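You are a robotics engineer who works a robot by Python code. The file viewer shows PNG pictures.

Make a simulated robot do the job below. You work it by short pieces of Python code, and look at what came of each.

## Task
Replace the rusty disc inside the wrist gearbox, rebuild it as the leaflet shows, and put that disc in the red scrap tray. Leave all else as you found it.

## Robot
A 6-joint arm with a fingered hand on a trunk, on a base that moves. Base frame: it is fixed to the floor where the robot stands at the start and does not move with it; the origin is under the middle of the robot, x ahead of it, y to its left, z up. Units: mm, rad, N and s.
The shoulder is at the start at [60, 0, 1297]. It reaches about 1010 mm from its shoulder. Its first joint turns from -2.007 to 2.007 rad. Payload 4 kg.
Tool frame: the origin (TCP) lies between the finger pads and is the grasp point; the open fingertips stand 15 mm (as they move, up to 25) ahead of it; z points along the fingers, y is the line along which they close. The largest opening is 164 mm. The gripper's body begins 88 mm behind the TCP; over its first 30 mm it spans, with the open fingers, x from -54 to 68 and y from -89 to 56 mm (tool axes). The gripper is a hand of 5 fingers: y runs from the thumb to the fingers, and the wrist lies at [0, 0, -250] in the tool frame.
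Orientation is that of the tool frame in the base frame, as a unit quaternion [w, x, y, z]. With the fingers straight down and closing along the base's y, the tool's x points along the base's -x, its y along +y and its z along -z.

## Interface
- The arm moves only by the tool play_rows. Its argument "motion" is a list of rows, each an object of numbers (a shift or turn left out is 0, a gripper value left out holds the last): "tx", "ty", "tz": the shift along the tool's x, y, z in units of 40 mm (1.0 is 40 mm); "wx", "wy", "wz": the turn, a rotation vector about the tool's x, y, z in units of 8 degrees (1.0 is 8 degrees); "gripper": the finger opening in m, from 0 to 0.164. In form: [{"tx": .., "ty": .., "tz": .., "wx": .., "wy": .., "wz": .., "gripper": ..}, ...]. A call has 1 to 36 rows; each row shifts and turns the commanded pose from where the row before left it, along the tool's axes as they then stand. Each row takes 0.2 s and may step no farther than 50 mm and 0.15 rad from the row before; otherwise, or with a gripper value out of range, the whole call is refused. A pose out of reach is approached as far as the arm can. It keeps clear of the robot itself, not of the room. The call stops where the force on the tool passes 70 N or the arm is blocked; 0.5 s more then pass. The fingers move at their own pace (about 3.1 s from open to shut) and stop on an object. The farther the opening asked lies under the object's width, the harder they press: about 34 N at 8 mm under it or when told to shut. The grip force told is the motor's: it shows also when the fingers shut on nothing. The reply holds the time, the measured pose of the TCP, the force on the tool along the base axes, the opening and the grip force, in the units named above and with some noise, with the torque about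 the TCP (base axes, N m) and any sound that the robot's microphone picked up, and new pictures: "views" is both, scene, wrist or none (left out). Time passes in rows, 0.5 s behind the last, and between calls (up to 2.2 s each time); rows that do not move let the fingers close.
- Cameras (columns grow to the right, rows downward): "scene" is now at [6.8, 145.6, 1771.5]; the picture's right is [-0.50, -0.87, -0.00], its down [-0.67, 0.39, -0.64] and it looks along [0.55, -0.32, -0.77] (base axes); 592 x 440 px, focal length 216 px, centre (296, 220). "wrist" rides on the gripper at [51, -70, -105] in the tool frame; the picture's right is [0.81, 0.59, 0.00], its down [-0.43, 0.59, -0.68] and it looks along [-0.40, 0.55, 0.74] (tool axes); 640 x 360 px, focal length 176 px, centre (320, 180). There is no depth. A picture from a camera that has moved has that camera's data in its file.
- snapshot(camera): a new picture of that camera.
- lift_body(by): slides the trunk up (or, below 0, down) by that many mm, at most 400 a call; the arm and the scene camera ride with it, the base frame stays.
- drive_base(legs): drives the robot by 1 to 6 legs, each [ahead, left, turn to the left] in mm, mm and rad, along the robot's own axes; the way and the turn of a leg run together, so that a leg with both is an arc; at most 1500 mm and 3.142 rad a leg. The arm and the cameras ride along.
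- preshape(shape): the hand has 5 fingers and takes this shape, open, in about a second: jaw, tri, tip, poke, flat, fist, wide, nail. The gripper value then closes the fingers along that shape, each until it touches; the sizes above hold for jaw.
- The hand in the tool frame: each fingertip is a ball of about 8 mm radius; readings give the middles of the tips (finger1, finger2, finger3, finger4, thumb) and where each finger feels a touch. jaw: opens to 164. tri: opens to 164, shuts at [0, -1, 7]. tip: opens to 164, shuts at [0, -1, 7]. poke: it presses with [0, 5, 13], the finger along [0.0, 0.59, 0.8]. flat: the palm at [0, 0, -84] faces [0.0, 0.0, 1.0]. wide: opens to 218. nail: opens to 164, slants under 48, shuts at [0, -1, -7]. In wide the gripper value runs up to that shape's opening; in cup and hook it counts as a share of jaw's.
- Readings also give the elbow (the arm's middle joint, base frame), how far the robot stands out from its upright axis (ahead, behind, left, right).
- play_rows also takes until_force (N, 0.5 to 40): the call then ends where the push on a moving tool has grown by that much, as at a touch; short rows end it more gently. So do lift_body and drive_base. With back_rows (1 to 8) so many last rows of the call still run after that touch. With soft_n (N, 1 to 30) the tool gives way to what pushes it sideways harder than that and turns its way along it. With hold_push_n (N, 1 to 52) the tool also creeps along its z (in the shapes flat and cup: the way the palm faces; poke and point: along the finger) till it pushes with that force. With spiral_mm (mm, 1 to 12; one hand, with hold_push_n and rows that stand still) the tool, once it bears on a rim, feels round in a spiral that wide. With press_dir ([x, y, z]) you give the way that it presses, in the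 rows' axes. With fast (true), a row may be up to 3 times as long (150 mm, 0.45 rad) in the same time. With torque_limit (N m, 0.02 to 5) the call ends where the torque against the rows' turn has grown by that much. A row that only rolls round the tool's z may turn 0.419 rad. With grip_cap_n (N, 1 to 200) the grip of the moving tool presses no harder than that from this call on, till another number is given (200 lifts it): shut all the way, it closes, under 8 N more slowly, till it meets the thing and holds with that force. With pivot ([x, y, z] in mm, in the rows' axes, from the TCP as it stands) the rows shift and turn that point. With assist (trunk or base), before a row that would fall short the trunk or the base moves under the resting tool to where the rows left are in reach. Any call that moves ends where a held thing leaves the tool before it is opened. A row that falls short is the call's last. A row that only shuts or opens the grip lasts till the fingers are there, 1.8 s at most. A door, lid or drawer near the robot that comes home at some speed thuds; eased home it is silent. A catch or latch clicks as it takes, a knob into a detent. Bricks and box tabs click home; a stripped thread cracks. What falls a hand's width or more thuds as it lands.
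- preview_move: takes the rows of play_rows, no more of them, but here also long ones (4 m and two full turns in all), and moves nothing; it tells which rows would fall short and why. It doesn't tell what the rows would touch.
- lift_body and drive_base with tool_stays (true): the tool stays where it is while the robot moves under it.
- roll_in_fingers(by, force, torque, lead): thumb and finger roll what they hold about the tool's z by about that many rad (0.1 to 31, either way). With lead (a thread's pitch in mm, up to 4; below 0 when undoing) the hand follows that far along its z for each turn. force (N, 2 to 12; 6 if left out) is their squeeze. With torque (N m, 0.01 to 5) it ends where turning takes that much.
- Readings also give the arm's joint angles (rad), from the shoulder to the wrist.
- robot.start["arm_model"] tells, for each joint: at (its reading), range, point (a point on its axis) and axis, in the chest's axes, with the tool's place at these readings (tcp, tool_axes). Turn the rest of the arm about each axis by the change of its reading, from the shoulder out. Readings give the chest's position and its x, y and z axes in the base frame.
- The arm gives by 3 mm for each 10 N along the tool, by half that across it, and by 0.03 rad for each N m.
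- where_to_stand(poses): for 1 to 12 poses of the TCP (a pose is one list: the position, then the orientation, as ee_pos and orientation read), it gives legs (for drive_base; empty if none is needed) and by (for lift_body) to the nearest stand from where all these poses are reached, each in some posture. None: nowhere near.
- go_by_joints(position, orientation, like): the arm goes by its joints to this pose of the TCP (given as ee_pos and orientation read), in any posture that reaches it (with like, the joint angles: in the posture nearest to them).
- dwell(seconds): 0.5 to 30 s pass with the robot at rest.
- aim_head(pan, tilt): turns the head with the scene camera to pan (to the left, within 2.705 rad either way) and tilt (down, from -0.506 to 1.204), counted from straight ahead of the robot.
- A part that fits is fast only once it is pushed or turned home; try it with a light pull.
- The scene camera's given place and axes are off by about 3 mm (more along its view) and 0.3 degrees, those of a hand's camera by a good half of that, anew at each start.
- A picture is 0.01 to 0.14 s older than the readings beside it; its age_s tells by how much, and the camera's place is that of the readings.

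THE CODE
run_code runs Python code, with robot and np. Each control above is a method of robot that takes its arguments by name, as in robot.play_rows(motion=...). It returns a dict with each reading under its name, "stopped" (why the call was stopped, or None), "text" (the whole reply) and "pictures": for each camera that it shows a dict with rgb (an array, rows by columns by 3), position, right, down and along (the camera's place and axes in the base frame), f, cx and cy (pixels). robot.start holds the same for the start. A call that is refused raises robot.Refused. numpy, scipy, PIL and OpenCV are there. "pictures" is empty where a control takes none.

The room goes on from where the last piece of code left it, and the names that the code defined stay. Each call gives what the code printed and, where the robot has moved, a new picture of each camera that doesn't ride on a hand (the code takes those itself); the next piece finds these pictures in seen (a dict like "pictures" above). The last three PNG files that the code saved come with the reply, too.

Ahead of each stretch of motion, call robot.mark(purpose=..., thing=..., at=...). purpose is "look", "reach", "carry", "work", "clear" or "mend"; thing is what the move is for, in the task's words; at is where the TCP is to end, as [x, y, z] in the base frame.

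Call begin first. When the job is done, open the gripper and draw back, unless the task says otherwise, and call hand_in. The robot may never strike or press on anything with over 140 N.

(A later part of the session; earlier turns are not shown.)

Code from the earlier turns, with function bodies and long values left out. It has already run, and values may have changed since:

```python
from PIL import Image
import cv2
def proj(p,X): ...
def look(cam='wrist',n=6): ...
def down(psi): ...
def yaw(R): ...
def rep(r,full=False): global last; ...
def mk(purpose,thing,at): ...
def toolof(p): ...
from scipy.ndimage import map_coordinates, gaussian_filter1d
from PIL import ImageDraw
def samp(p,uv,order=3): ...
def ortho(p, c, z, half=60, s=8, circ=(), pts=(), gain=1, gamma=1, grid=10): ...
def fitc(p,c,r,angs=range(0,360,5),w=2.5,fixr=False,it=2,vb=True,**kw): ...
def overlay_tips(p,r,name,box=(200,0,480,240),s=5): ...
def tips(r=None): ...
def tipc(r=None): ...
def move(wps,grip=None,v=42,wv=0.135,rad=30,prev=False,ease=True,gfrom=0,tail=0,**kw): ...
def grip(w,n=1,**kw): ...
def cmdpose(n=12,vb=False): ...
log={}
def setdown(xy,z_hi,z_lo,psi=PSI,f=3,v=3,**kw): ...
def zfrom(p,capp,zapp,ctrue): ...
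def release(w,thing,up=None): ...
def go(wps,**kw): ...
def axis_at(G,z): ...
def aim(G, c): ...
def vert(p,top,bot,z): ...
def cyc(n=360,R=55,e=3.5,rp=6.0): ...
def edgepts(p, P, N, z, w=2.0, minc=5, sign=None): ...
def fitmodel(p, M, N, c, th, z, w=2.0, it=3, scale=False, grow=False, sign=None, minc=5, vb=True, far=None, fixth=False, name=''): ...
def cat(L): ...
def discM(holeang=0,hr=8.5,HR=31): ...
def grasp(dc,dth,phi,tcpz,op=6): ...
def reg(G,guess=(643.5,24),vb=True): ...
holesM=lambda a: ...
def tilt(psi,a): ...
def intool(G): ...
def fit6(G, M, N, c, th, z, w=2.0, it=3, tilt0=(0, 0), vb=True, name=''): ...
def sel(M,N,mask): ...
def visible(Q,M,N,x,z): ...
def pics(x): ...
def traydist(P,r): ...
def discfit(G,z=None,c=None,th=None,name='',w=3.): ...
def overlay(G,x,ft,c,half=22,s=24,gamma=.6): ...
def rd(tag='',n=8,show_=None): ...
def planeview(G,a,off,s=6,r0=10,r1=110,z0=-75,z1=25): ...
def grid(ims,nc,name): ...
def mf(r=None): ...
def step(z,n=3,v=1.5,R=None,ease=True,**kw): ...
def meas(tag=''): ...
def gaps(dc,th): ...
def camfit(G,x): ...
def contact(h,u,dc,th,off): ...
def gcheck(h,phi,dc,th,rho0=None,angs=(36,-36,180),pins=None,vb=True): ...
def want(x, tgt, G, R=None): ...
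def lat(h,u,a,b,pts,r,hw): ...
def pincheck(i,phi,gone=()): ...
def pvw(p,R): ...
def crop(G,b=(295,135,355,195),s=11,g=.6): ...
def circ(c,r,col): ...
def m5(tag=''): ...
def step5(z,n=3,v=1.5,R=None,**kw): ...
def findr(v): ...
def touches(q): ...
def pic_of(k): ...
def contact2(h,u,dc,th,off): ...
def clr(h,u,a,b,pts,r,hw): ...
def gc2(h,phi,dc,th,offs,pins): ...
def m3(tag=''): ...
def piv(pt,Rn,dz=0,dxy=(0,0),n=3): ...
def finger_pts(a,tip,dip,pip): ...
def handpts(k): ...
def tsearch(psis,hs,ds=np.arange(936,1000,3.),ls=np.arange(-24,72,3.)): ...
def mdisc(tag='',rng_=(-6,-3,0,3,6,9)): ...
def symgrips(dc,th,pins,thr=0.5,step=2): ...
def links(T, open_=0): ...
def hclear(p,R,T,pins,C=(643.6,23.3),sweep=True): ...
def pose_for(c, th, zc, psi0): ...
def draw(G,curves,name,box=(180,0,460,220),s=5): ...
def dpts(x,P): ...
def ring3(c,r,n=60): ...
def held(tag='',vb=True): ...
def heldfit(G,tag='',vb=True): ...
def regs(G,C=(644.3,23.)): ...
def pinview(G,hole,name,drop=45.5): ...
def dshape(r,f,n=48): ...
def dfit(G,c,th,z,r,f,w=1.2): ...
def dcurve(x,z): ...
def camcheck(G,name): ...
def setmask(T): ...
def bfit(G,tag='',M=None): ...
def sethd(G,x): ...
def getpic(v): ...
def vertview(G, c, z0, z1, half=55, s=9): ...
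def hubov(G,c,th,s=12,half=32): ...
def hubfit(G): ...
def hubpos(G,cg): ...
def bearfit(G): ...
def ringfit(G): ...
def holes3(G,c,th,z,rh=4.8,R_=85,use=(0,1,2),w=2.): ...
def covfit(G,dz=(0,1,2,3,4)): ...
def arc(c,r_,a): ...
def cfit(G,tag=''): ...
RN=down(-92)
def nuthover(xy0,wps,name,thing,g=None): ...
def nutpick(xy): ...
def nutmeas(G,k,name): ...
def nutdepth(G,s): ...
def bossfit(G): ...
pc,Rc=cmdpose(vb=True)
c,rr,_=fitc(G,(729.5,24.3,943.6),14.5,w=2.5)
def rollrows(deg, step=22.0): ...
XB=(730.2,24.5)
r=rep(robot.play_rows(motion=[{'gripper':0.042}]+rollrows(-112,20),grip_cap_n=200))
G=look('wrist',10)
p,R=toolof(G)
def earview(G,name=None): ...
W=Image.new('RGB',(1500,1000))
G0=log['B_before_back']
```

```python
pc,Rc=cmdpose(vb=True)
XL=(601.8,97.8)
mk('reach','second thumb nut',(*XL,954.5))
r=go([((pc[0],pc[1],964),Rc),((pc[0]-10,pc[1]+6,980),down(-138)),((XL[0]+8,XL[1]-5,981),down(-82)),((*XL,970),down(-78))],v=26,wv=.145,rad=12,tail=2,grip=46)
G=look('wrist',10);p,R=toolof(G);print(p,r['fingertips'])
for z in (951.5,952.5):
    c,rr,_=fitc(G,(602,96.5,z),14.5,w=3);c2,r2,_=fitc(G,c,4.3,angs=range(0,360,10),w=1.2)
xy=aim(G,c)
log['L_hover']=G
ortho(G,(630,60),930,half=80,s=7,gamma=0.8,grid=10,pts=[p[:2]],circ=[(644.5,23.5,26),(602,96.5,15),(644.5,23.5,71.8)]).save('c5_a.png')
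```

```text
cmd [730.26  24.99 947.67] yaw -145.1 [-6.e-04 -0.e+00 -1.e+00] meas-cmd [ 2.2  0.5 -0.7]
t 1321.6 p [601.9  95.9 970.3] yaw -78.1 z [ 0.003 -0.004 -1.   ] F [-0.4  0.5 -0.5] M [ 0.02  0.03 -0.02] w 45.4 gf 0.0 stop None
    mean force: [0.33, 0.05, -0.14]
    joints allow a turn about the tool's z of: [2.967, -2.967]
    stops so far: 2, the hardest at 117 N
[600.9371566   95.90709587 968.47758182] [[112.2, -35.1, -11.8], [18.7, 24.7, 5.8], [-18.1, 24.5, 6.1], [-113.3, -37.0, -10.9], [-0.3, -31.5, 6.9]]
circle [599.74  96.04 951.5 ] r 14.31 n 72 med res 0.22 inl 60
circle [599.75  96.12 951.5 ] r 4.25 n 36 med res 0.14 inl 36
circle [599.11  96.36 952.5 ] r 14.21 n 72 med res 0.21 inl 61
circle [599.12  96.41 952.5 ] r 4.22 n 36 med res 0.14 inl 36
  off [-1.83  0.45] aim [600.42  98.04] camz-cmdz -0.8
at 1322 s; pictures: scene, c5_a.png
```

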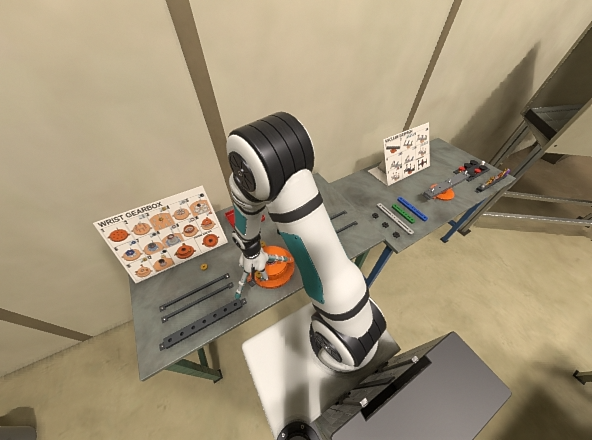

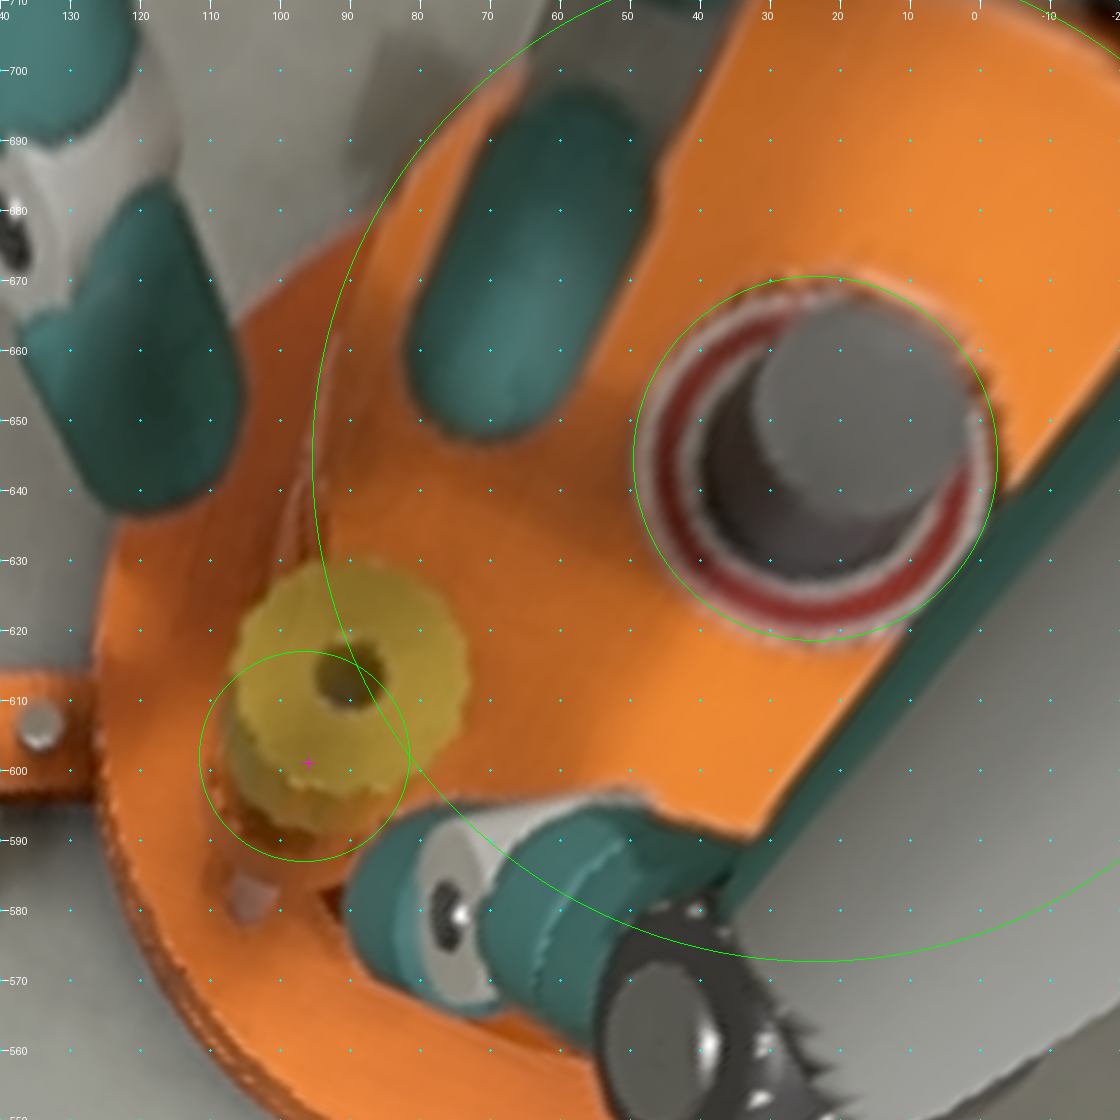

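```python
XL=(601.7,97.5)
r=move([((*XL,952.5),down(-78))],v=8,ease=False,grip=40);print(touches(r))
mk('work','second thumb nut',(*XL,946))
r=rep(robot.roll_in_fingers(by=31,force=8,lead=2,torque=0.3));print(r['fingertips'])
G=look('wrist',10);p,R=toolof(G);print(p)
ortho(G,(635,50),930,half=95,s=6,gamma=0.8,grid=10,pts=[p[:2]],circ=[(644.5,23.5,26),(602,-50,15),(644.5,23.5,71.8)]).save('c5_b.png')
nutdepth(G,(601.5,96.5))
```

```text
t 1322.7 p [602.8  97.1 951.5] yaw -78.3 z [ 0.003 -0.004 -1.   ] F [-0.   0.3  0.2] M [ 0.   -0.01  0.03] w 40.4 gf 0.1 stop None
    joints allow a turn about the tool's z of: [2.967, -2.967]
    stops so far: 2, the hardest at 117 N
[None, None, None, None, None]
t 1383.4 p [601.4  97.8 948.8] yaw -118.0 z [-0.006 -0.011 -1.   ] F [-0.1  0.2 -0.3] M [0.   0.   0.02] w 34.4 gf 0.0 stop None
    mean force: [0.71, -0.05, 0.08]
    stops so far: 2, the hardest at 117 N
    fingers rolled: 13.265
    strokes: 7
[[112.4, -35.6, -9.7], [15.0, 20.2, 7.7], [-15.3, 21.0, 7.5], [-112.4, -36.8, -11.5], [0.0, -25.3, 5.9]]
[600.83510903  95.53283506 947.79375037]
circle [602.17  94.35 944.3 ] r 16.43 n 69 med res 0.52 inl 31
circle [602.83  92.56 944.3 ] r 4.76 n 36 med res 0.09 inl 34
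circle [602.12  93.56 944.3 ] r 3.40 n 36 med res 0.30 inl 27
stud tip below nut top 1.45
at 1383 s; pictures: scene, c5_b.png
```

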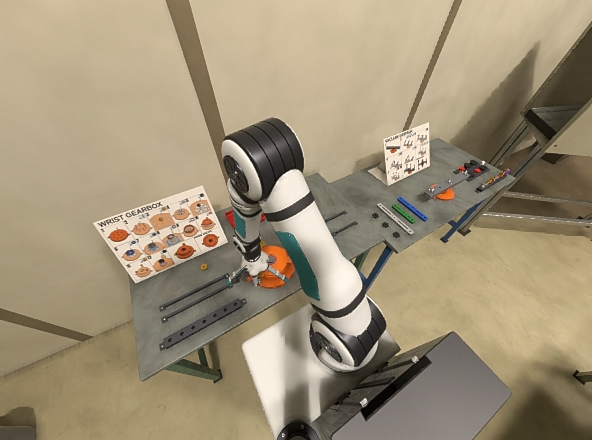

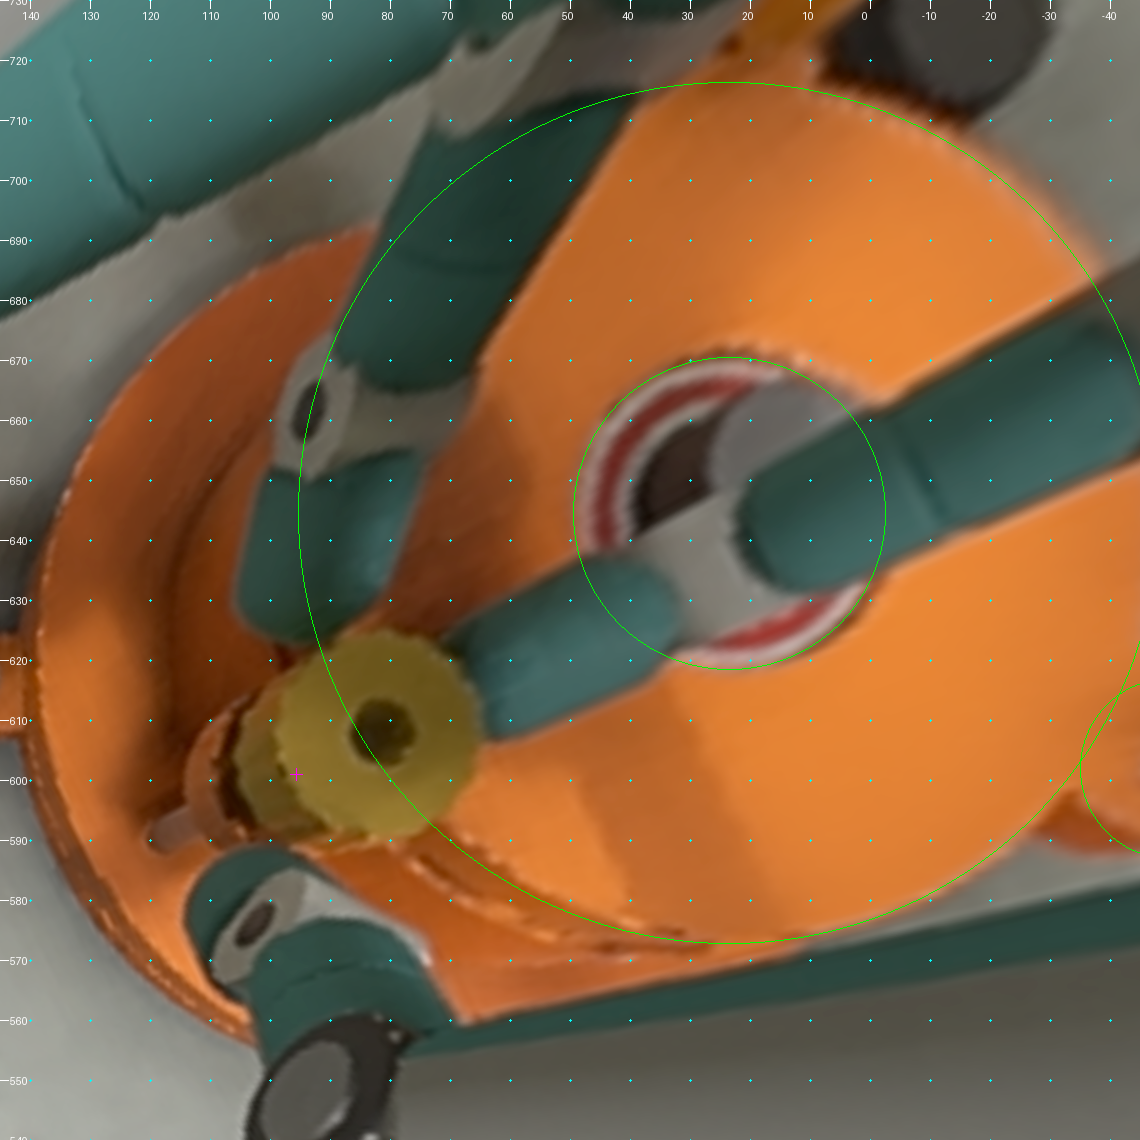

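```python
log['L_roll1']=G
for z in (946,948,950):
    c,rr,_=fitc(G,(602.8-0.36*(z-944.3),92.6+0.73*(z-944.3),z),14.7,w=2);c2,r2,_=fitc(G,c,4.5,angs=range(0,360,10),w=1.2)
print(G['position'],r['text'])
im=Image.fromarray(np.clip(255*(G['rgb']/255.)**0.6,0,255).astype(np.uint8))
im.crop((280,115,365,200)).resize((1020,1020),Image.BICUBIC).save('c5_c.png')
S=look('scene',12)
x,y=proj(S,np.array([620,60,930.])).astype(int)
Image.fromarray(S['rgb']).crop((x-35,y-35,x+35,y+30)).resize((980,910),Image.BICUBIC).save('c5_d.png')
```

```text
circle [601.93  93.59 946.  ] r 15.03 n 72 med res 0.27 inl 52
circle [602.13  93.31 946.  ] r 4.74 n 36 med res 0.09 inl 34
circle [601.21  95.09 948.  ] r 14.75 n 72 med res 0.27 inl 52
circle [601.41  94.82 948.  ] r 4.65 n 36 med res 0.09 inl 34
circle [600.51  96.61 950.  ] r 14.48 n 72 med res 0.27 inl 52
circle [600.69  96.33 950.  ] r 4.57 n 36 med res 0.09 inl 34
[ 563.57384151  174.46918114 1053.5       ] time_s: 1383.4
ee_pos: [595.7, -128.1, 948.8]
orientation: [0.002, 0.938, 0.347, -0.006]
force: [0.0, 0.2, -0.3]
mean force: [0.71, -0.05, 0.08]
moment: [0.0, 0.0, 0.02]
grip_width: 34.4
finger_force: 0.0
shape: tip
fingertips: [[112.4, -35.6, -9.7], [15.0, 20.2, 7.7], [-15.3, 21.0, 7.5], [-112.4, -36.8, -11.5], [0.0, -25.3, 5.9]]
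joint angles: [-0.237, 0.565, 0.0, 2.276, -0.024, 0.307, 0.75]
elbow: [441.8, -107.0, 1573.1]
trunk travel left (down, up): [-825.0, 165.0]
robot x, y, heading: [164.9, -54.9, -0.381]
stands out: [496.0, 344.0, 311.0, 316.0]
chest position: [167.4, -53.6, 1297.6]
chest axes: [[0.9312, -0.3644, -0.0013], [0.3644, 0.9312, -0.0012], [0.0016, 0.0007, 1.0]]
head pan, tilt: [-0.525, 0.881]
stops so far: 2, the hardest at 117 N
fingers rolled: 13.265
strokes: 7
at 1383 s; pictures: c5_c.png, c5_d.png
```

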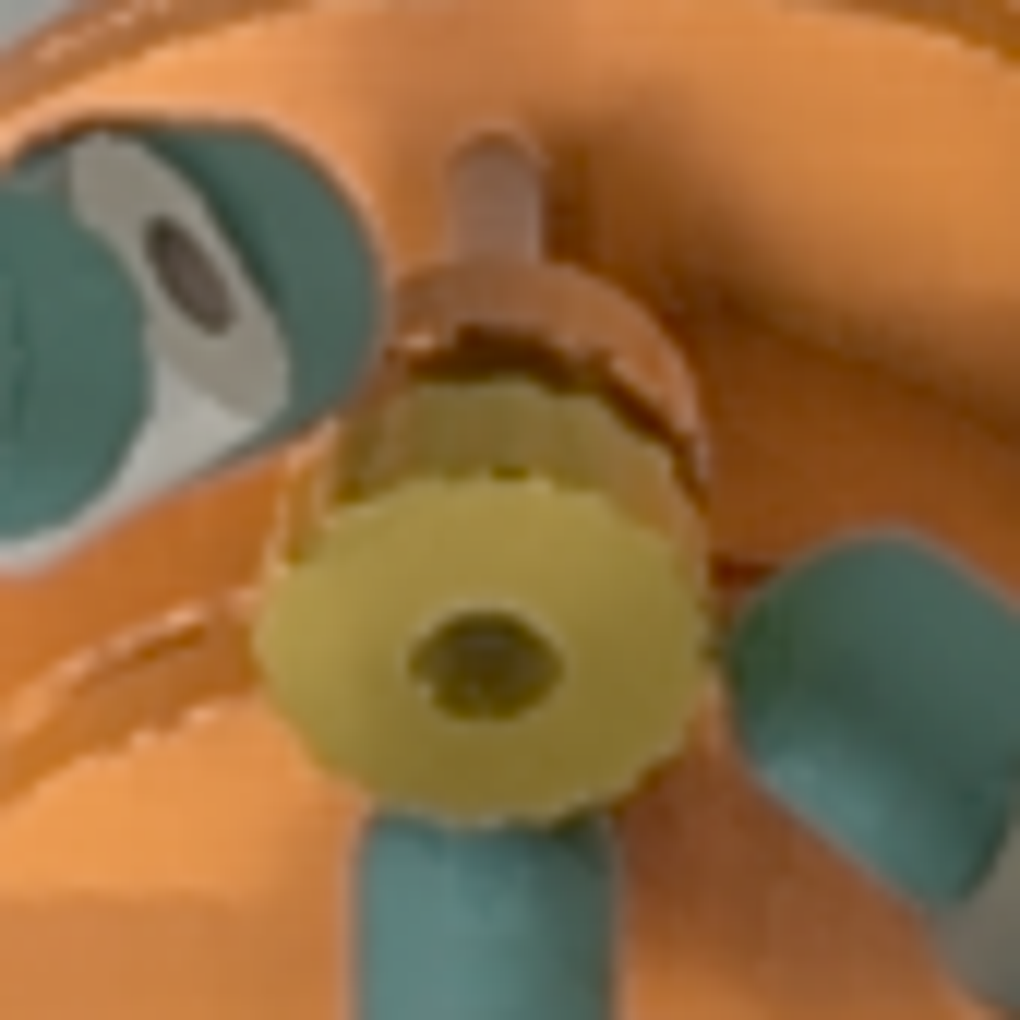

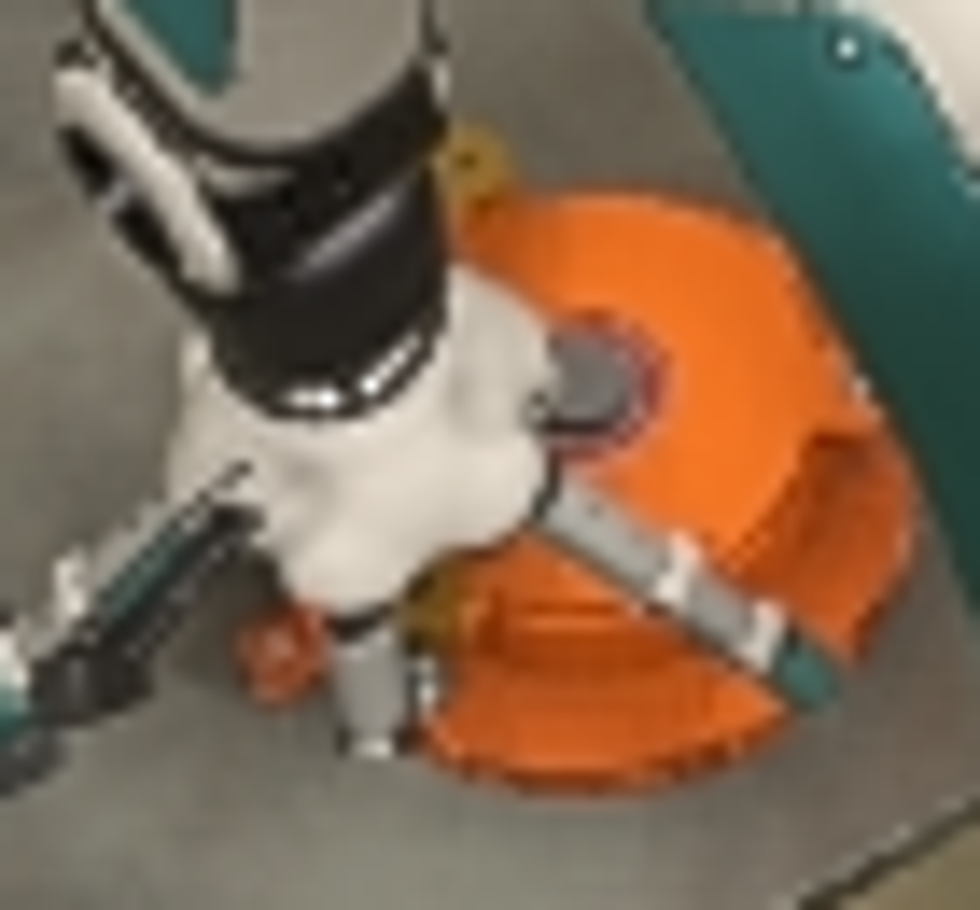

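```python
def sideview(G,c0,z0,rn=14.6,s=22,label=''):
    # fit the nut top, choose z so that r=rn, then show the near side unrolled in true height
    c,rr,_=fitc(G,(*c0,z0),rn,w=2.5,vb=False);c2,r2,_=fitc(G,c,4.4,angs=range(0,360,10),w=1.2,vb=False)
    cam=G['position'];k=rn/rr;top=cam+(np.array([*c2[:2],z0])-cam)*k
    u=cam[:2]-top[:2];u/=np.linalg.norm(u);v=np.array([-u[1],u[0]])
    hs=np.arange(-3,32,1/s);xs=np.arange(-10,10,1/s)
    X,H=np.meshgrid(xs,hs);Y=np.sqrt(14.8**2-X**2)
    P=np.stack([top[0]+X*v[0]+Y*u[0],top[1]+X*v[1]+Y*u[1],top[2]-H],-1)
    uv=proj(G,P);img=cv2.remap(G['rgb'],(uv[...,0]-.5).astype(np.float32),(uv[...,1]-.5).astype(np.float32),cv2.INTER_CUBIC)
    im=Image.fromarray(np.clip(255*(img/255.)**0.6,0,255).astype(np.uint8));dr=ImageDraw.Draw(im)
    for h in range(0,32,2): dr.line([0,(h+3)*s,14,(h+3)*s],fill='white');dr.text((16,(h+3)*s-5),str(h),fill='white')
    dr.text((150,5),label,fill='white');print(label,'top',top.round(2),'r %.2f hole %.2f'%(rr,r2));return im
W=Image.new('RGB',(440*4,770))
W.paste(sideview(log['nutB_down'],(727.3,24),944.3,label='B after call 2'),(0,0))
W.paste(sideview(log['B_before_back'],(729,22),944.3,label='B before back'),(440,0))
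W.paste(sideview(log['L_hover'],(600.5,95.7),950,label='L before roll'),(880,0))
W.paste(sideview(log['L_roll1'],(600.7,96.3),950,label='L after roll'),(1320,0))
W.save('c5_e.png')
```

```text
B after call 2 top [726.2   23.96 943.09] r 14.44 hole 4.55
B before back top [728.69  20.88 942.55] r 14.40 hole 4.22
L before roll top [601.34  95.4  949.01] r 14.48 hole 4.31
L after roll top [600.99  95.71 949.17] r 14.48 hole 4.57
at 1383 s; pictures: c5_e.png
```

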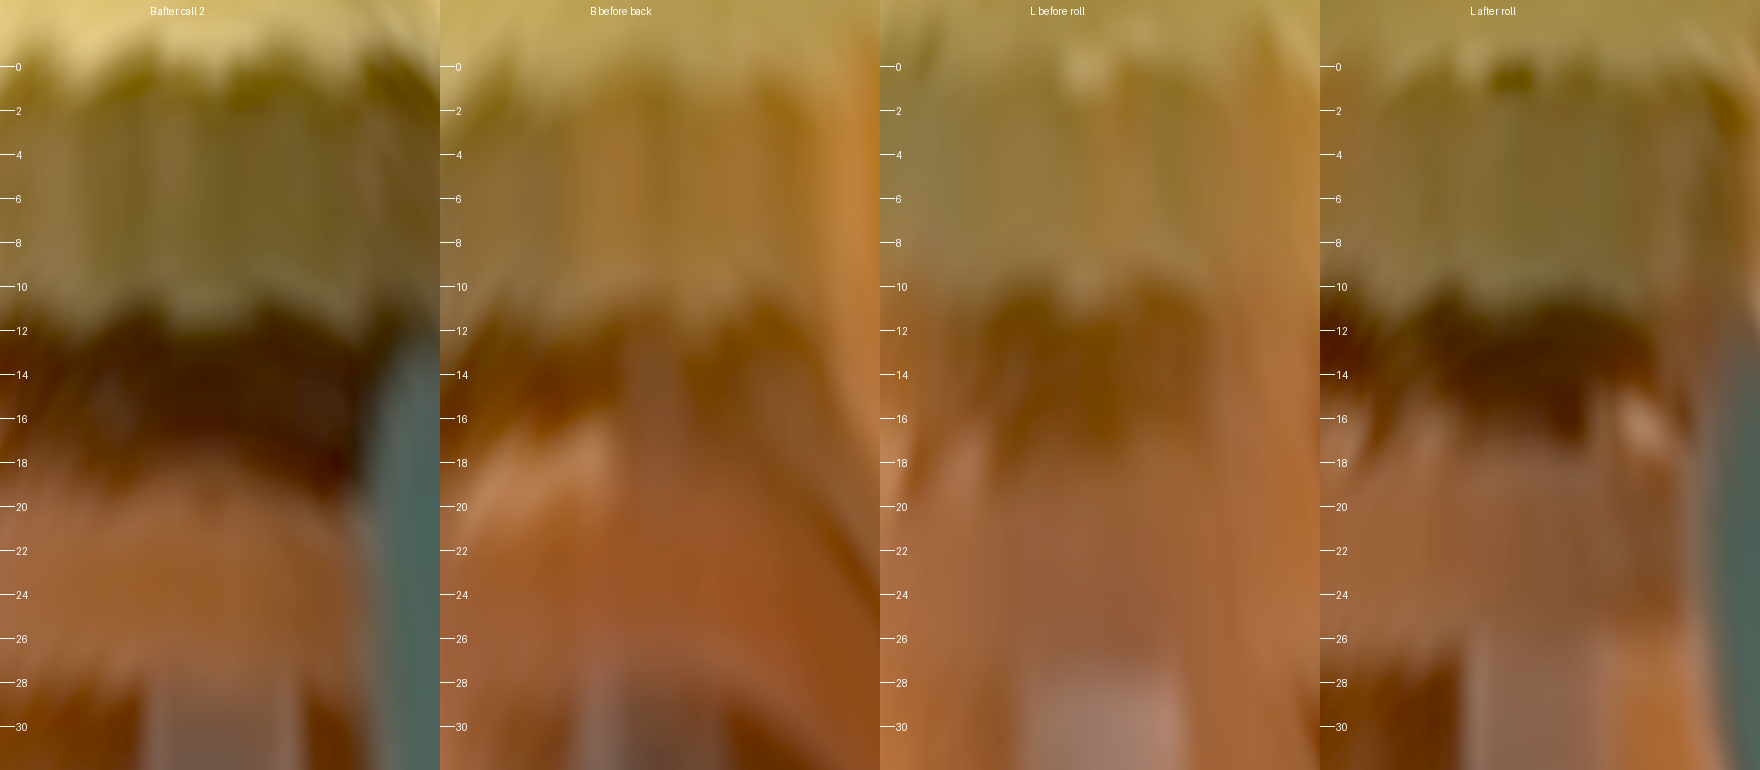

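```python
pc,Rc=cmdpose(vb=True)
mk('mend','second thumb nut',(601.8,97.8,950))
r=move([((601.9,97.9,950.3),down(-118))],v=3,ease=False)
r=grip(18,2,grip_cap_n=15);print(r['fingertips'])
G1=look('wrist',8)
r=rep(robot.play_rows(motion=rollrows(-60,6),torque_limit=0.2));print(r['fingertips'])
G2=look('wrist',8)
def nutraw(G): return Image.fromarray(np.clip(255*(G['rgb']/255.)**0.6,0,255).astype(np.uint8)).crop((285,125,355,195)).resize((700,700),Image.BICUBIC)
W=Image.new('RGB',(1400,700));W.paste(nutraw(G1),(0,0));W.paste(nutraw(G2),(700,0));W.save('c5_f.png')
```

```text
cmd [601.33  97.56 948.35] yaw -118.1 [-0.0014 -0.0077 -1.    ] meas-cmd [0.1 0.2 0.5]
t 1384.0 p [602.2  96.8 951. ] yaw -118.0 z [-0.001  0.001 -1.   ] F [0.5 0.1 0.3] M [ 0.01 -0.01  0.02] w 34.4 gf 0.1 stop None
    joints allow a turn about the tool's z of: [2.269, -3.665]
    stops so far: 2, the hardest at 117 N
t 1385.5 p [602.9  98.9 949.2] yaw -118.1 z [-0.001  0.001 -1.   ] F [-0.5  1.   0.1] M [ 0.    0.02 -0.03] w 26.6 gf 15.2 stop None
    mean force: [0.19, 0.21, 0.36]
    touch: [-, [7.6, 12.3, 6.3], [-7.1, 12.6, 5.6], -, [-1.1, -14.4, 6.4]]
    joints allow a turn about the tool's z of: [2.269, -3.665]
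    stops so far: 2, the hardest at 117 N
  tips centre [602.2   98.35] dia 23.1 z [943.7 943.3 943.3]
[[98.7, -31.8, 0.1], [11.4, 14.9, 5.5], [-11.7, 15.9, 5.9], [-100.2, -32.1, -0.6], [-0.2, -19.9, 5.9]]
t 1387.9 p [602.8  97.5 949. ] yaw -178.4 z [-0.002 -0.002 -1.   ] F [ 1.8 -1.9 -0.4] M [-0.03 -0.03  0.02] w 26.0 gf 15.3 stop None
    touch: [-, [7.0, 11.9, 5.9], [-8.7, 12.3, 6.5], -, [-0.3, -14.4, 4.7]]
    joints allow a turn about the tool's z of: [1.222, -4.712]
    stops so far: 2, the hardest at 117 N
[[89.1, -29.4, 5.1], [12.6, 16.0, 6.4], [-12.4, 16.7, 6.2], [-88.7, -28.3, 4.6], [-0.6, -19.8, 5.6]]
at 1388 s; pictures: scene, c5_f.png
```

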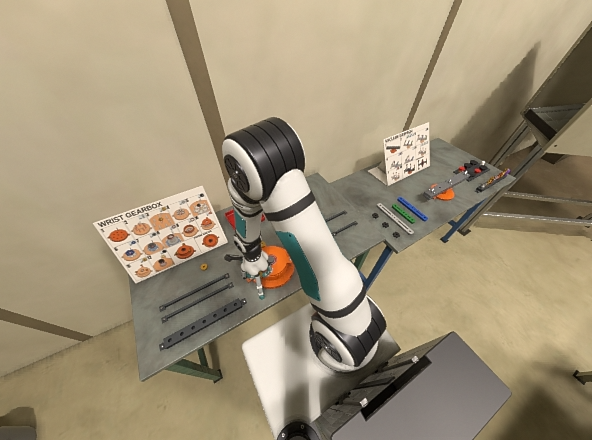

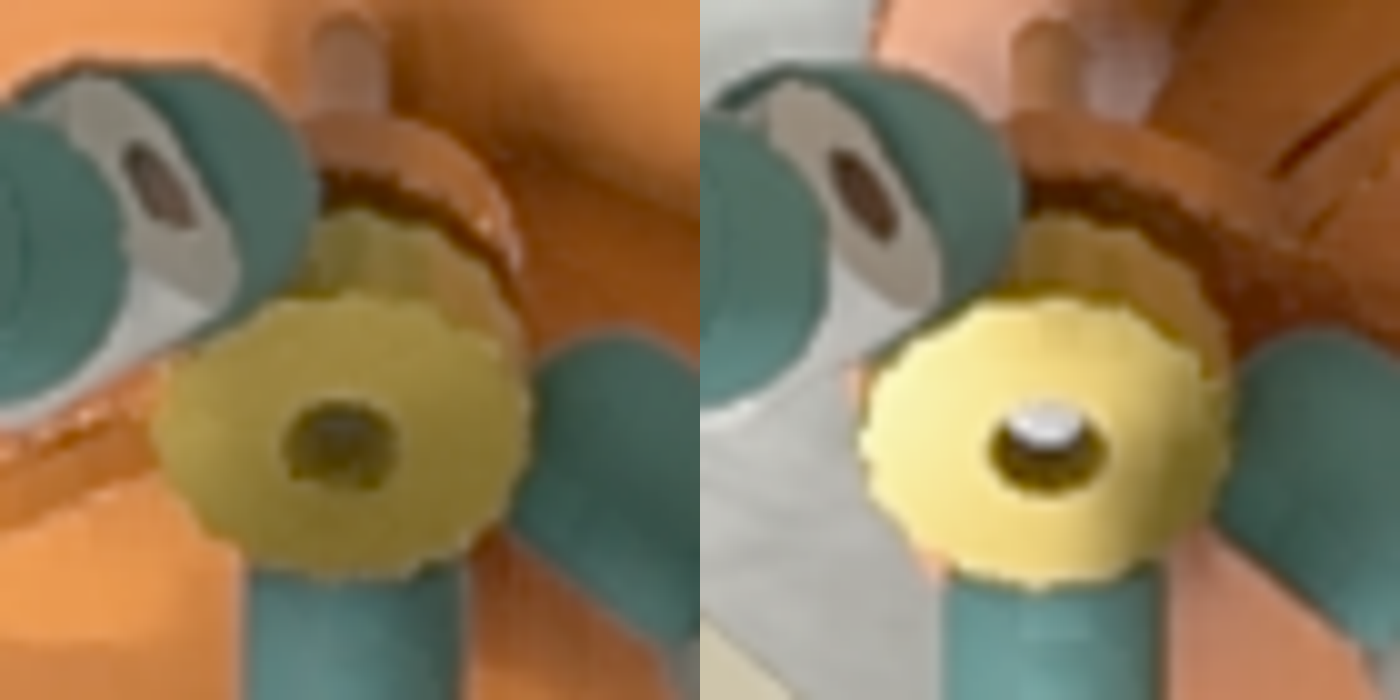

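```python
def studdepth(G,c0,z0):
    c,rr,_=fitc(G,(*c0,z0),14.6,w=3,vb=False);c2,r2,_=fitc(G,c,4.45,angs=range(0,360,10),w=1.2,vb=False)
    cam=G['position'];u=cam[:2]-c2[:2];k=np.linalg.norm(u)/(cam[2]-z0);u/=np.linalg.norm(u)
    t=np.linspace(-4,3,71);P=np.array([[*(c[:2]+x*u),z0] for x in t]);col=samp(G,proj(G,P)[None])[0]
    g=gaussian_filter1d(col[:,2].astype(float),2,order=1);x=t[np.argmax(g)]
    print('nut',c.round(2),'r %.2f'%rr,'stud tip depth %.2f'%((x+3.0)/k),'(contrast %.1f)'%g.max());return c
studdepth(log['nutB_down'],(727.3,24),944.3);studdepth(log['B_before_back'],(729,22),944.3);studdepth(G2,(601.5,96),947)
mk('work','second thumb nut',(601.8,97.8,947))
r=rep(robot.play_rows(motion=rollrows(-58,12),torque_limit=0.25))
def stroke(xy,z,p0,p1,cap=15,tl=0.25,step=12):
    # open, swing back to p0, grip, turn to p1
    pc,Rc=cmdpose();y=yaw(Rc);y=y-360 if y>90 else y
    rows=[{'gripper':0.041}]+rollrows(p0-y,22)
    dv=down(p0).T@(np.array([*xy,z])-pc);rows+=[dict(tx=dv[0]/40,ty=dv[1]/40,tz=dv[2]/40)]
    r=robot.play_rows(motion=rows,grip_cap_n=cap)
    if r['stopped'] and 'held thing' not in r['stopped']: return rep(r)
    if r['stopped']:
        rep(r);r=go([((*xy,z),down(p0))],wv=.145,grip=41,ease=False)
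    r=rep(robot.play_rows(motion=[{'gripper':0.018},{'tx':0}]+rollrows(p1-p0,step),torque_limit=tl))
    return r
if not r['stopped']:
    r=stroke((601.9,97.9),948.5,-62,-236)
G=look('wrist',8);c=studdepth(G,(601.5,96),946)
nutraw(G).save('c5_g.png')
```

```text
nut [727.13  24.06 944.3 ] r 14.44 stud tip depth 1.89 (contrast 10.8)
nut [729.03  22.32 944.3 ] r 14.40 stud tip depth 1.44 (contrast 9.0)
nut [600.06  95.29 947.  ] r 14.41 stud tip depth 4.97 (contrast 13.1)
t 1389.2 p [601.9  96.6 948.5] yaw 124.0 z [-0.005 -0.003 -1.   ] F [ 0.9 -2.9  0.7] M [-0.02 -0.02  0.03] w 25.9 gf 14.7 stop None
    touch: [-, [7.6, 12.2, 6.0], [-8.4, 13.2, 5.9], -, [-1.0, -13.9, 6.0]]
    joints allow a turn about the tool's z of: [0.175, -5.76]
    stops so far: 2, the hardest at 117 N
t 1397.1 p [602.1  96.9 946.9] yaw 123.6 z [-0.002  0.001 -1.   ] F [-3.2 -2.4 -0.5] M [-0.05  0.04  0.02] w 24.5 gf 14.9 stop None
    touch: [-, [8.9, 11.0, 6.2], [-8.2, 12.3, 5.6], -, [-0.2, -13.8, 6.4]]
    joints allow a turn about the tool's z of: [0.175, -5.76]
    stops so far: 2, the hardest at 117 N
nut [600.46  96.38 946.  ] r 14.47 stud tip depth 3.88 (contrast 5.9)
at 1397 s; pictures: scene, c5_g.png
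```

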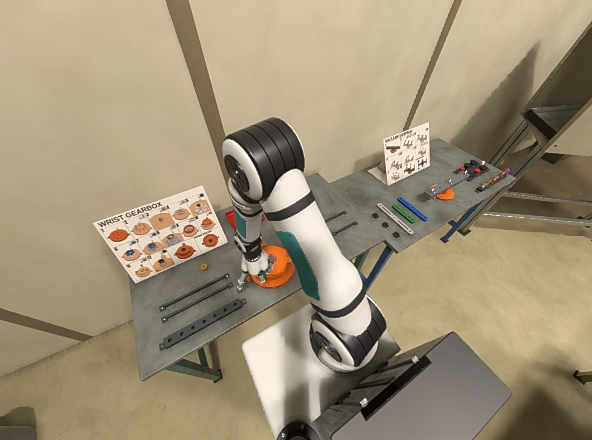

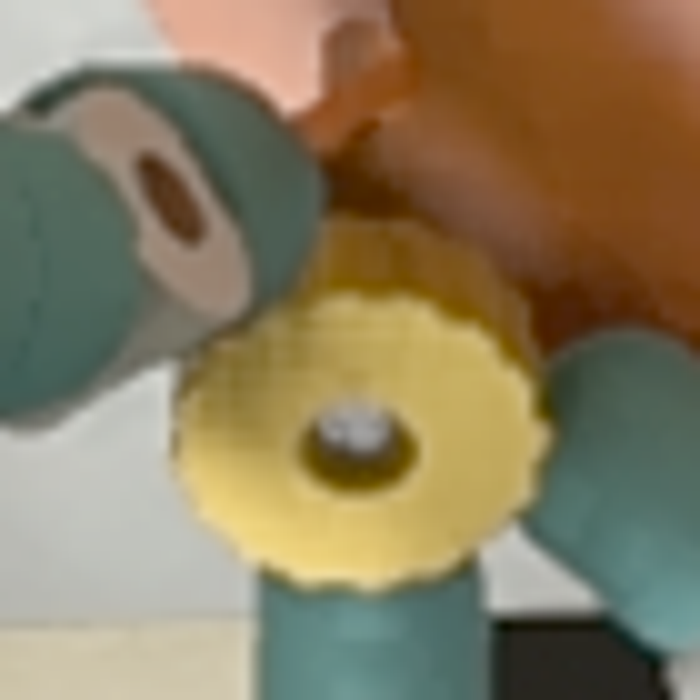

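```python
for i,z in enumerate((947.5,946.8,946.6)):
    r=stroke((601.7,97.6),z,-62,-236,step=12 if i==0 else 9)
    G=look('wrist',6);c=studdepth(G,(601.3,96),945)
    if r['stopped']: break
nutraw(G).save('c5_h.png')
ortho(G,(635,50),930,half=95,s=6,gamma=0.8,grid=10,circ=[(644.5,23.5,26),(602,-50,15),(644.5,23.5,71.8)]).save('c5_i.png')
```

```text
t 1405.8 p [601.5  97.2 946.4] yaw 124.0 z [ 0.  0. -1.] F [-2.6 -1.9  0.6] M [0.02 0.04 0.02] w 25.2 gf 15.1 stop None
    touch: [-, [8.3, 12.8, 6.0], [-9.8, 12.4, 6.8], -, [-0.5, -14.6, 6.4]]
    joints allow a turn about the tool's z of: [0.175, -5.76]
    stops so far: 2, the hardest at 117 N
nut [599.79  97.04 945.  ] r 14.61 stud tip depth 3.41 (contrast 6.4)
t 1414.5 p [601.8  97.6 946.1] yaw 123.8 z [-0.001 -0.004 -1.   ] F [-2.3  1.1 -0.1] M [0.04 0.04 0.03] w 26.7 gf 15.2 stop None
    touch: [-, [8.8, 12.2, 6.3], [-8.7, 12.8, 5.9], -, [1.1, -13.9, 6.4]]
    joints allow a turn about the tool's z of: [0.175, -5.76]
    stops so far: 2, the hardest at 117 N
nut [600.54  96.93 945.  ] r 14.75 stud tip depth 2.55 (contrast 7.5)
t 1423.8 p [602.1  97.2 946.2] yaw 124.3 z [-0.003 -0.003 -1.   ] F [ 0.7 -2.7 -1.2] M [-0.01 -0.01  0.1 ] w 27.4 gf 14.7 stop None
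    touch: [-, [8.3, 12.7, 5.6], [-8.3, 12.8, 5.6], -, [-0.8, -13.2, 6.0]]
    joints allow a turn about the tool's z of: [0.175, -5.76]
    stops so far: 2, the hardest at 117 N
nut [599.79  95.96 945.  ] r 14.47 stud tip depth 2.06 (contrast 8.5)
at 1424 s; pictures: scene, c5_h.png, c5_i.png
```

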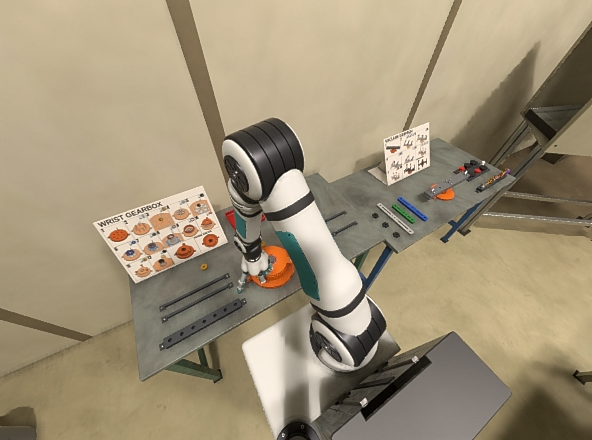

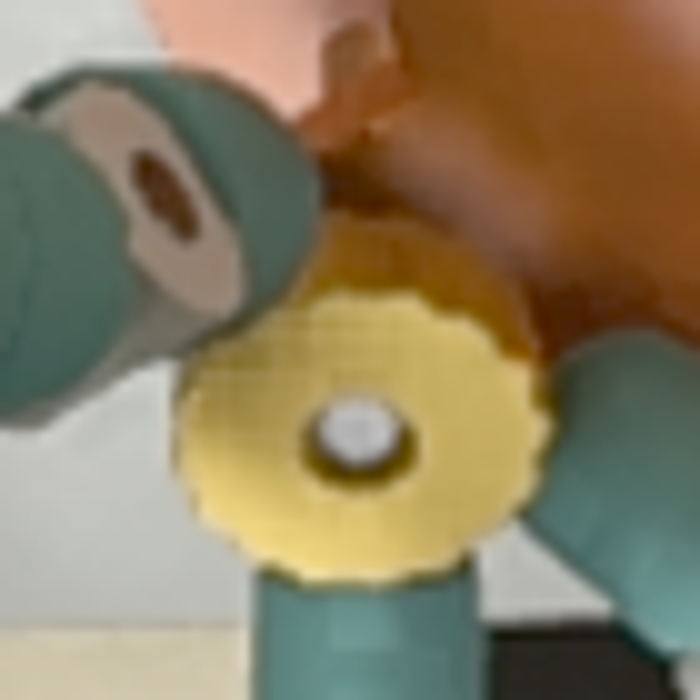

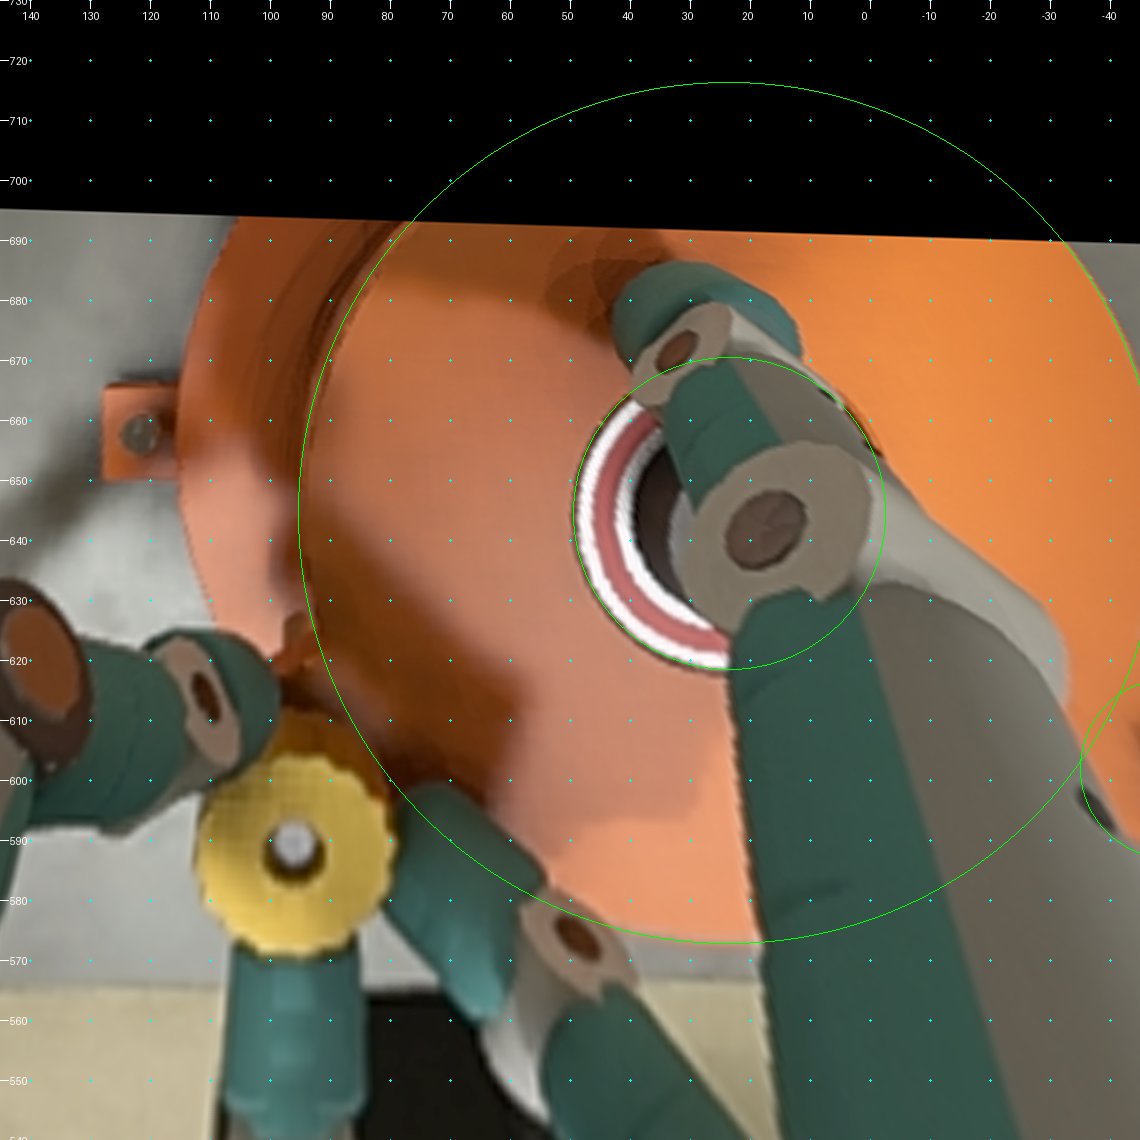

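```python
r=stroke((601.8,97.5),946.6,-62,-200,cap=22,tl=0.3,step=6)
G=look('wrist',8);c=studdepth(G,(601.3,96),944.3)
ortho(G,(635,50),930,half=95,s=6,gamma=0.8,grid=10,circ=[(644.5,23.5,26),(602,-50,15),(644.5,23.5,71.8)]).save('c5_j.png')
```

```text
t 1432.9 p [603.4 100.3 944.9] yaw -130.4 z [ 0.001 -0.004 -1.   ] F [-0.1  2.9 -0.1] M [0.   0.02 0.19] w 25.1 gf 22.3 stop stopped in row 15: the torque grew by the amount asked; the commanded pose is now the measured one
    touch: [-, [6.7, 9.8, 4.9], [-10.1, 11.8, 5.6], -, [0.5, -14.6, 4.1]]
    joints allow a turn about the tool's z of: [2.094, -4.014]
    stops so far: 2, the hardest at 117 N
    stopped in row 15: the torque grew by the amount asked; the commanded pose is now the measured one
nut [601.78  94.96 944.3 ] r 14.45 stud tip depth 2.26 (contrast 3.0)
at 1433 s; pictures: scene, c5_j.png
```

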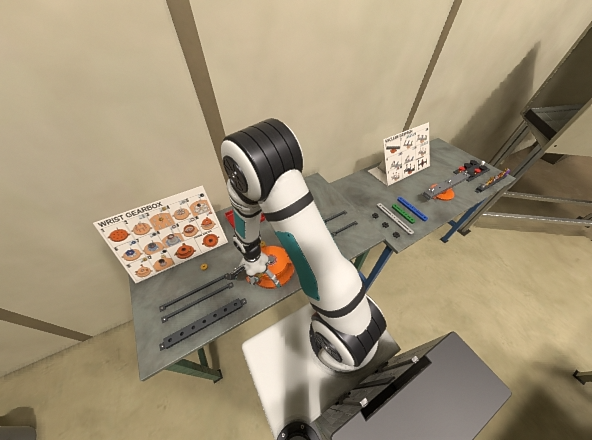

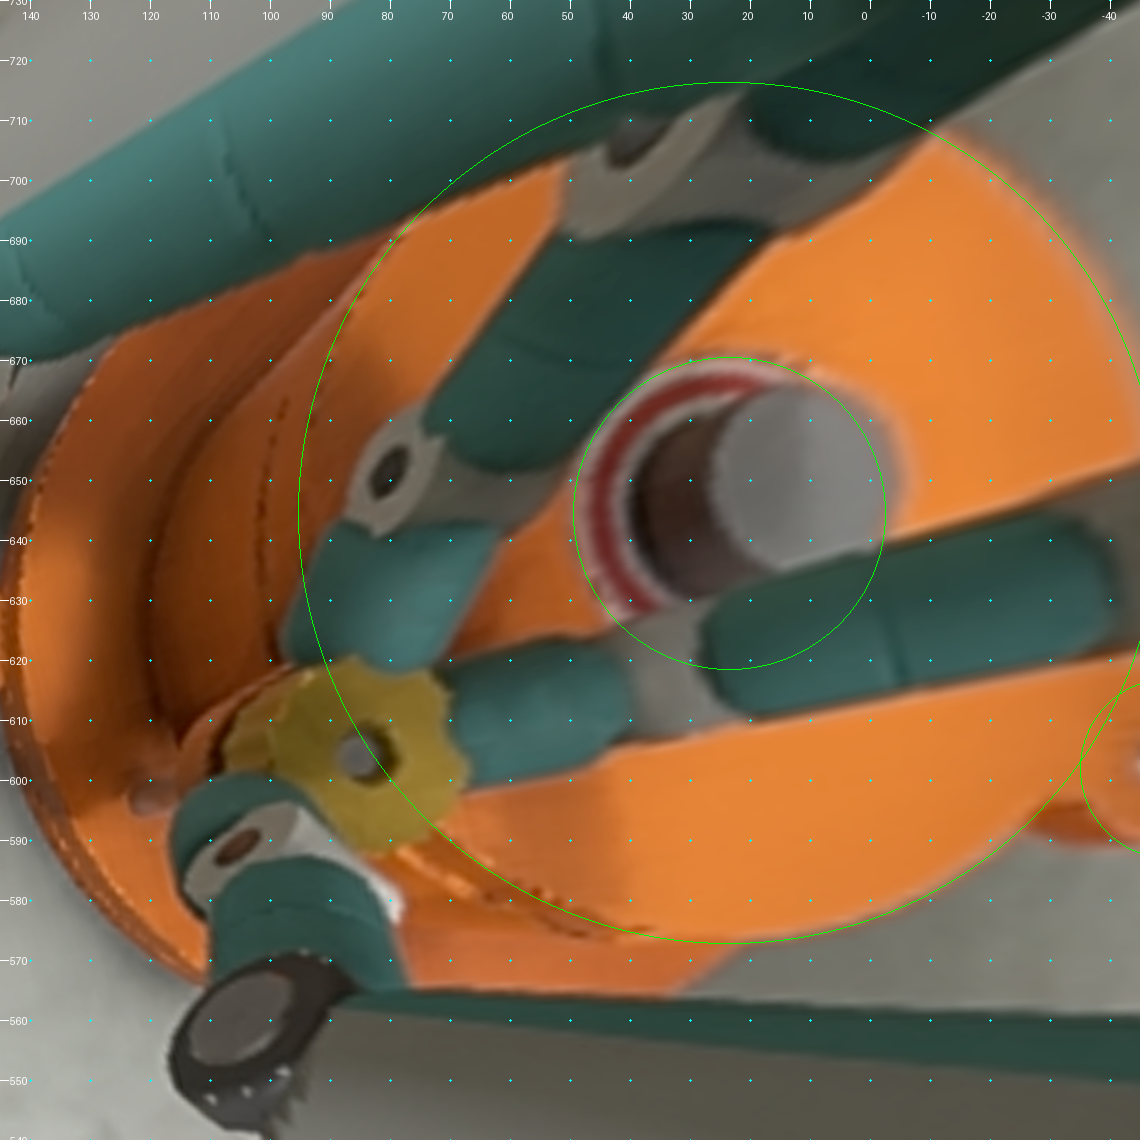

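```python
pc,Rc=cmdpose(vb=True)
mk('clear','second thumb nut',(pc[0],pc[1],975))
r=grip(50,1,grip_cap_n=200);print(touches(r))
r=go([((pc[0],pc[1],964),Rc)],v=10,ease=False,grip=54);print(touches(r))
G,c=nuthover((797,293),[((pc[0]+12,pc[1]+18,978),down(-122)),((785,280,965),RN)],'c5_k.png','third thumb nut')
xy=aim(G,c)
```

```text
cmd [602.38  96.59 946.24] yaw -130.7 [ 0.0036 -0.0016 -1.    ] meas-cmd [ 1.   3.7 -1.3]
t 1434.7 p [603.7  98.1 947.2] yaw -130.9 z [ 0.001 -0.004 -1.   ] F [-0.3 -0.   0.1] M [-0.04  0.01 -0.01] w 50.3 gf 0.1 stop None
    mean force: [0.95, 0.81, 0.31]
    joints allow a turn about the tool's z of: [2.094, -4.014]
    stops so far: 2, the hardest at 117 N
  tips centre [603.27  98.05] dia 49.7 z [941.4 941.4 940.9]
[None, None, None, None, None]
t 1435.4 p [600.9  96.6 963.6] yaw -130.9 z [ 0.002 -0.003 -1.   ] F [-0.9 -0.4  0.6] M [ 0.04 -0.03  0.01] w 54.6 gf 0.0 stop None
    joints allow a turn about the tool's z of: [2.094, -3.84]
    stops so far: 2, the hardest at 117 N
[None, None, None, None, None]
t 1438.3 p [798.  291.8 896.4] yaw -91.9 z [-0.003  0.002 -1.   ] F [-1.   0.5  0. ] M [-0.02  0.   -0.01] w 54.6 gf 0.1 stop None
    mean force: [-0.23, 0.04, 0.03]
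    joints allow a turn about the tool's z of: [2.443, -3.491]
    stops so far: 2, the hardest at 117 N
[[113.0, -37.0, -10.3], [21.3, 27.9, 6.0], [-20.5, 27.9, 6.9], [-111.2, -35.5, -9.9], [-0.6, -35.3, 6.0]]
circle [797.24 292.5  873.2 ] r 14.76 n 72 med res 0.29 inl 57
circle [797.19 292.56 873.2 ] r 4.34 n 36 med res 0.09 inl 35
  off [-1.09  0.22] aim [796.03 293.42] camz-cmdz -2.6
at 1438 s; pictures: scene, c5_k.png
```

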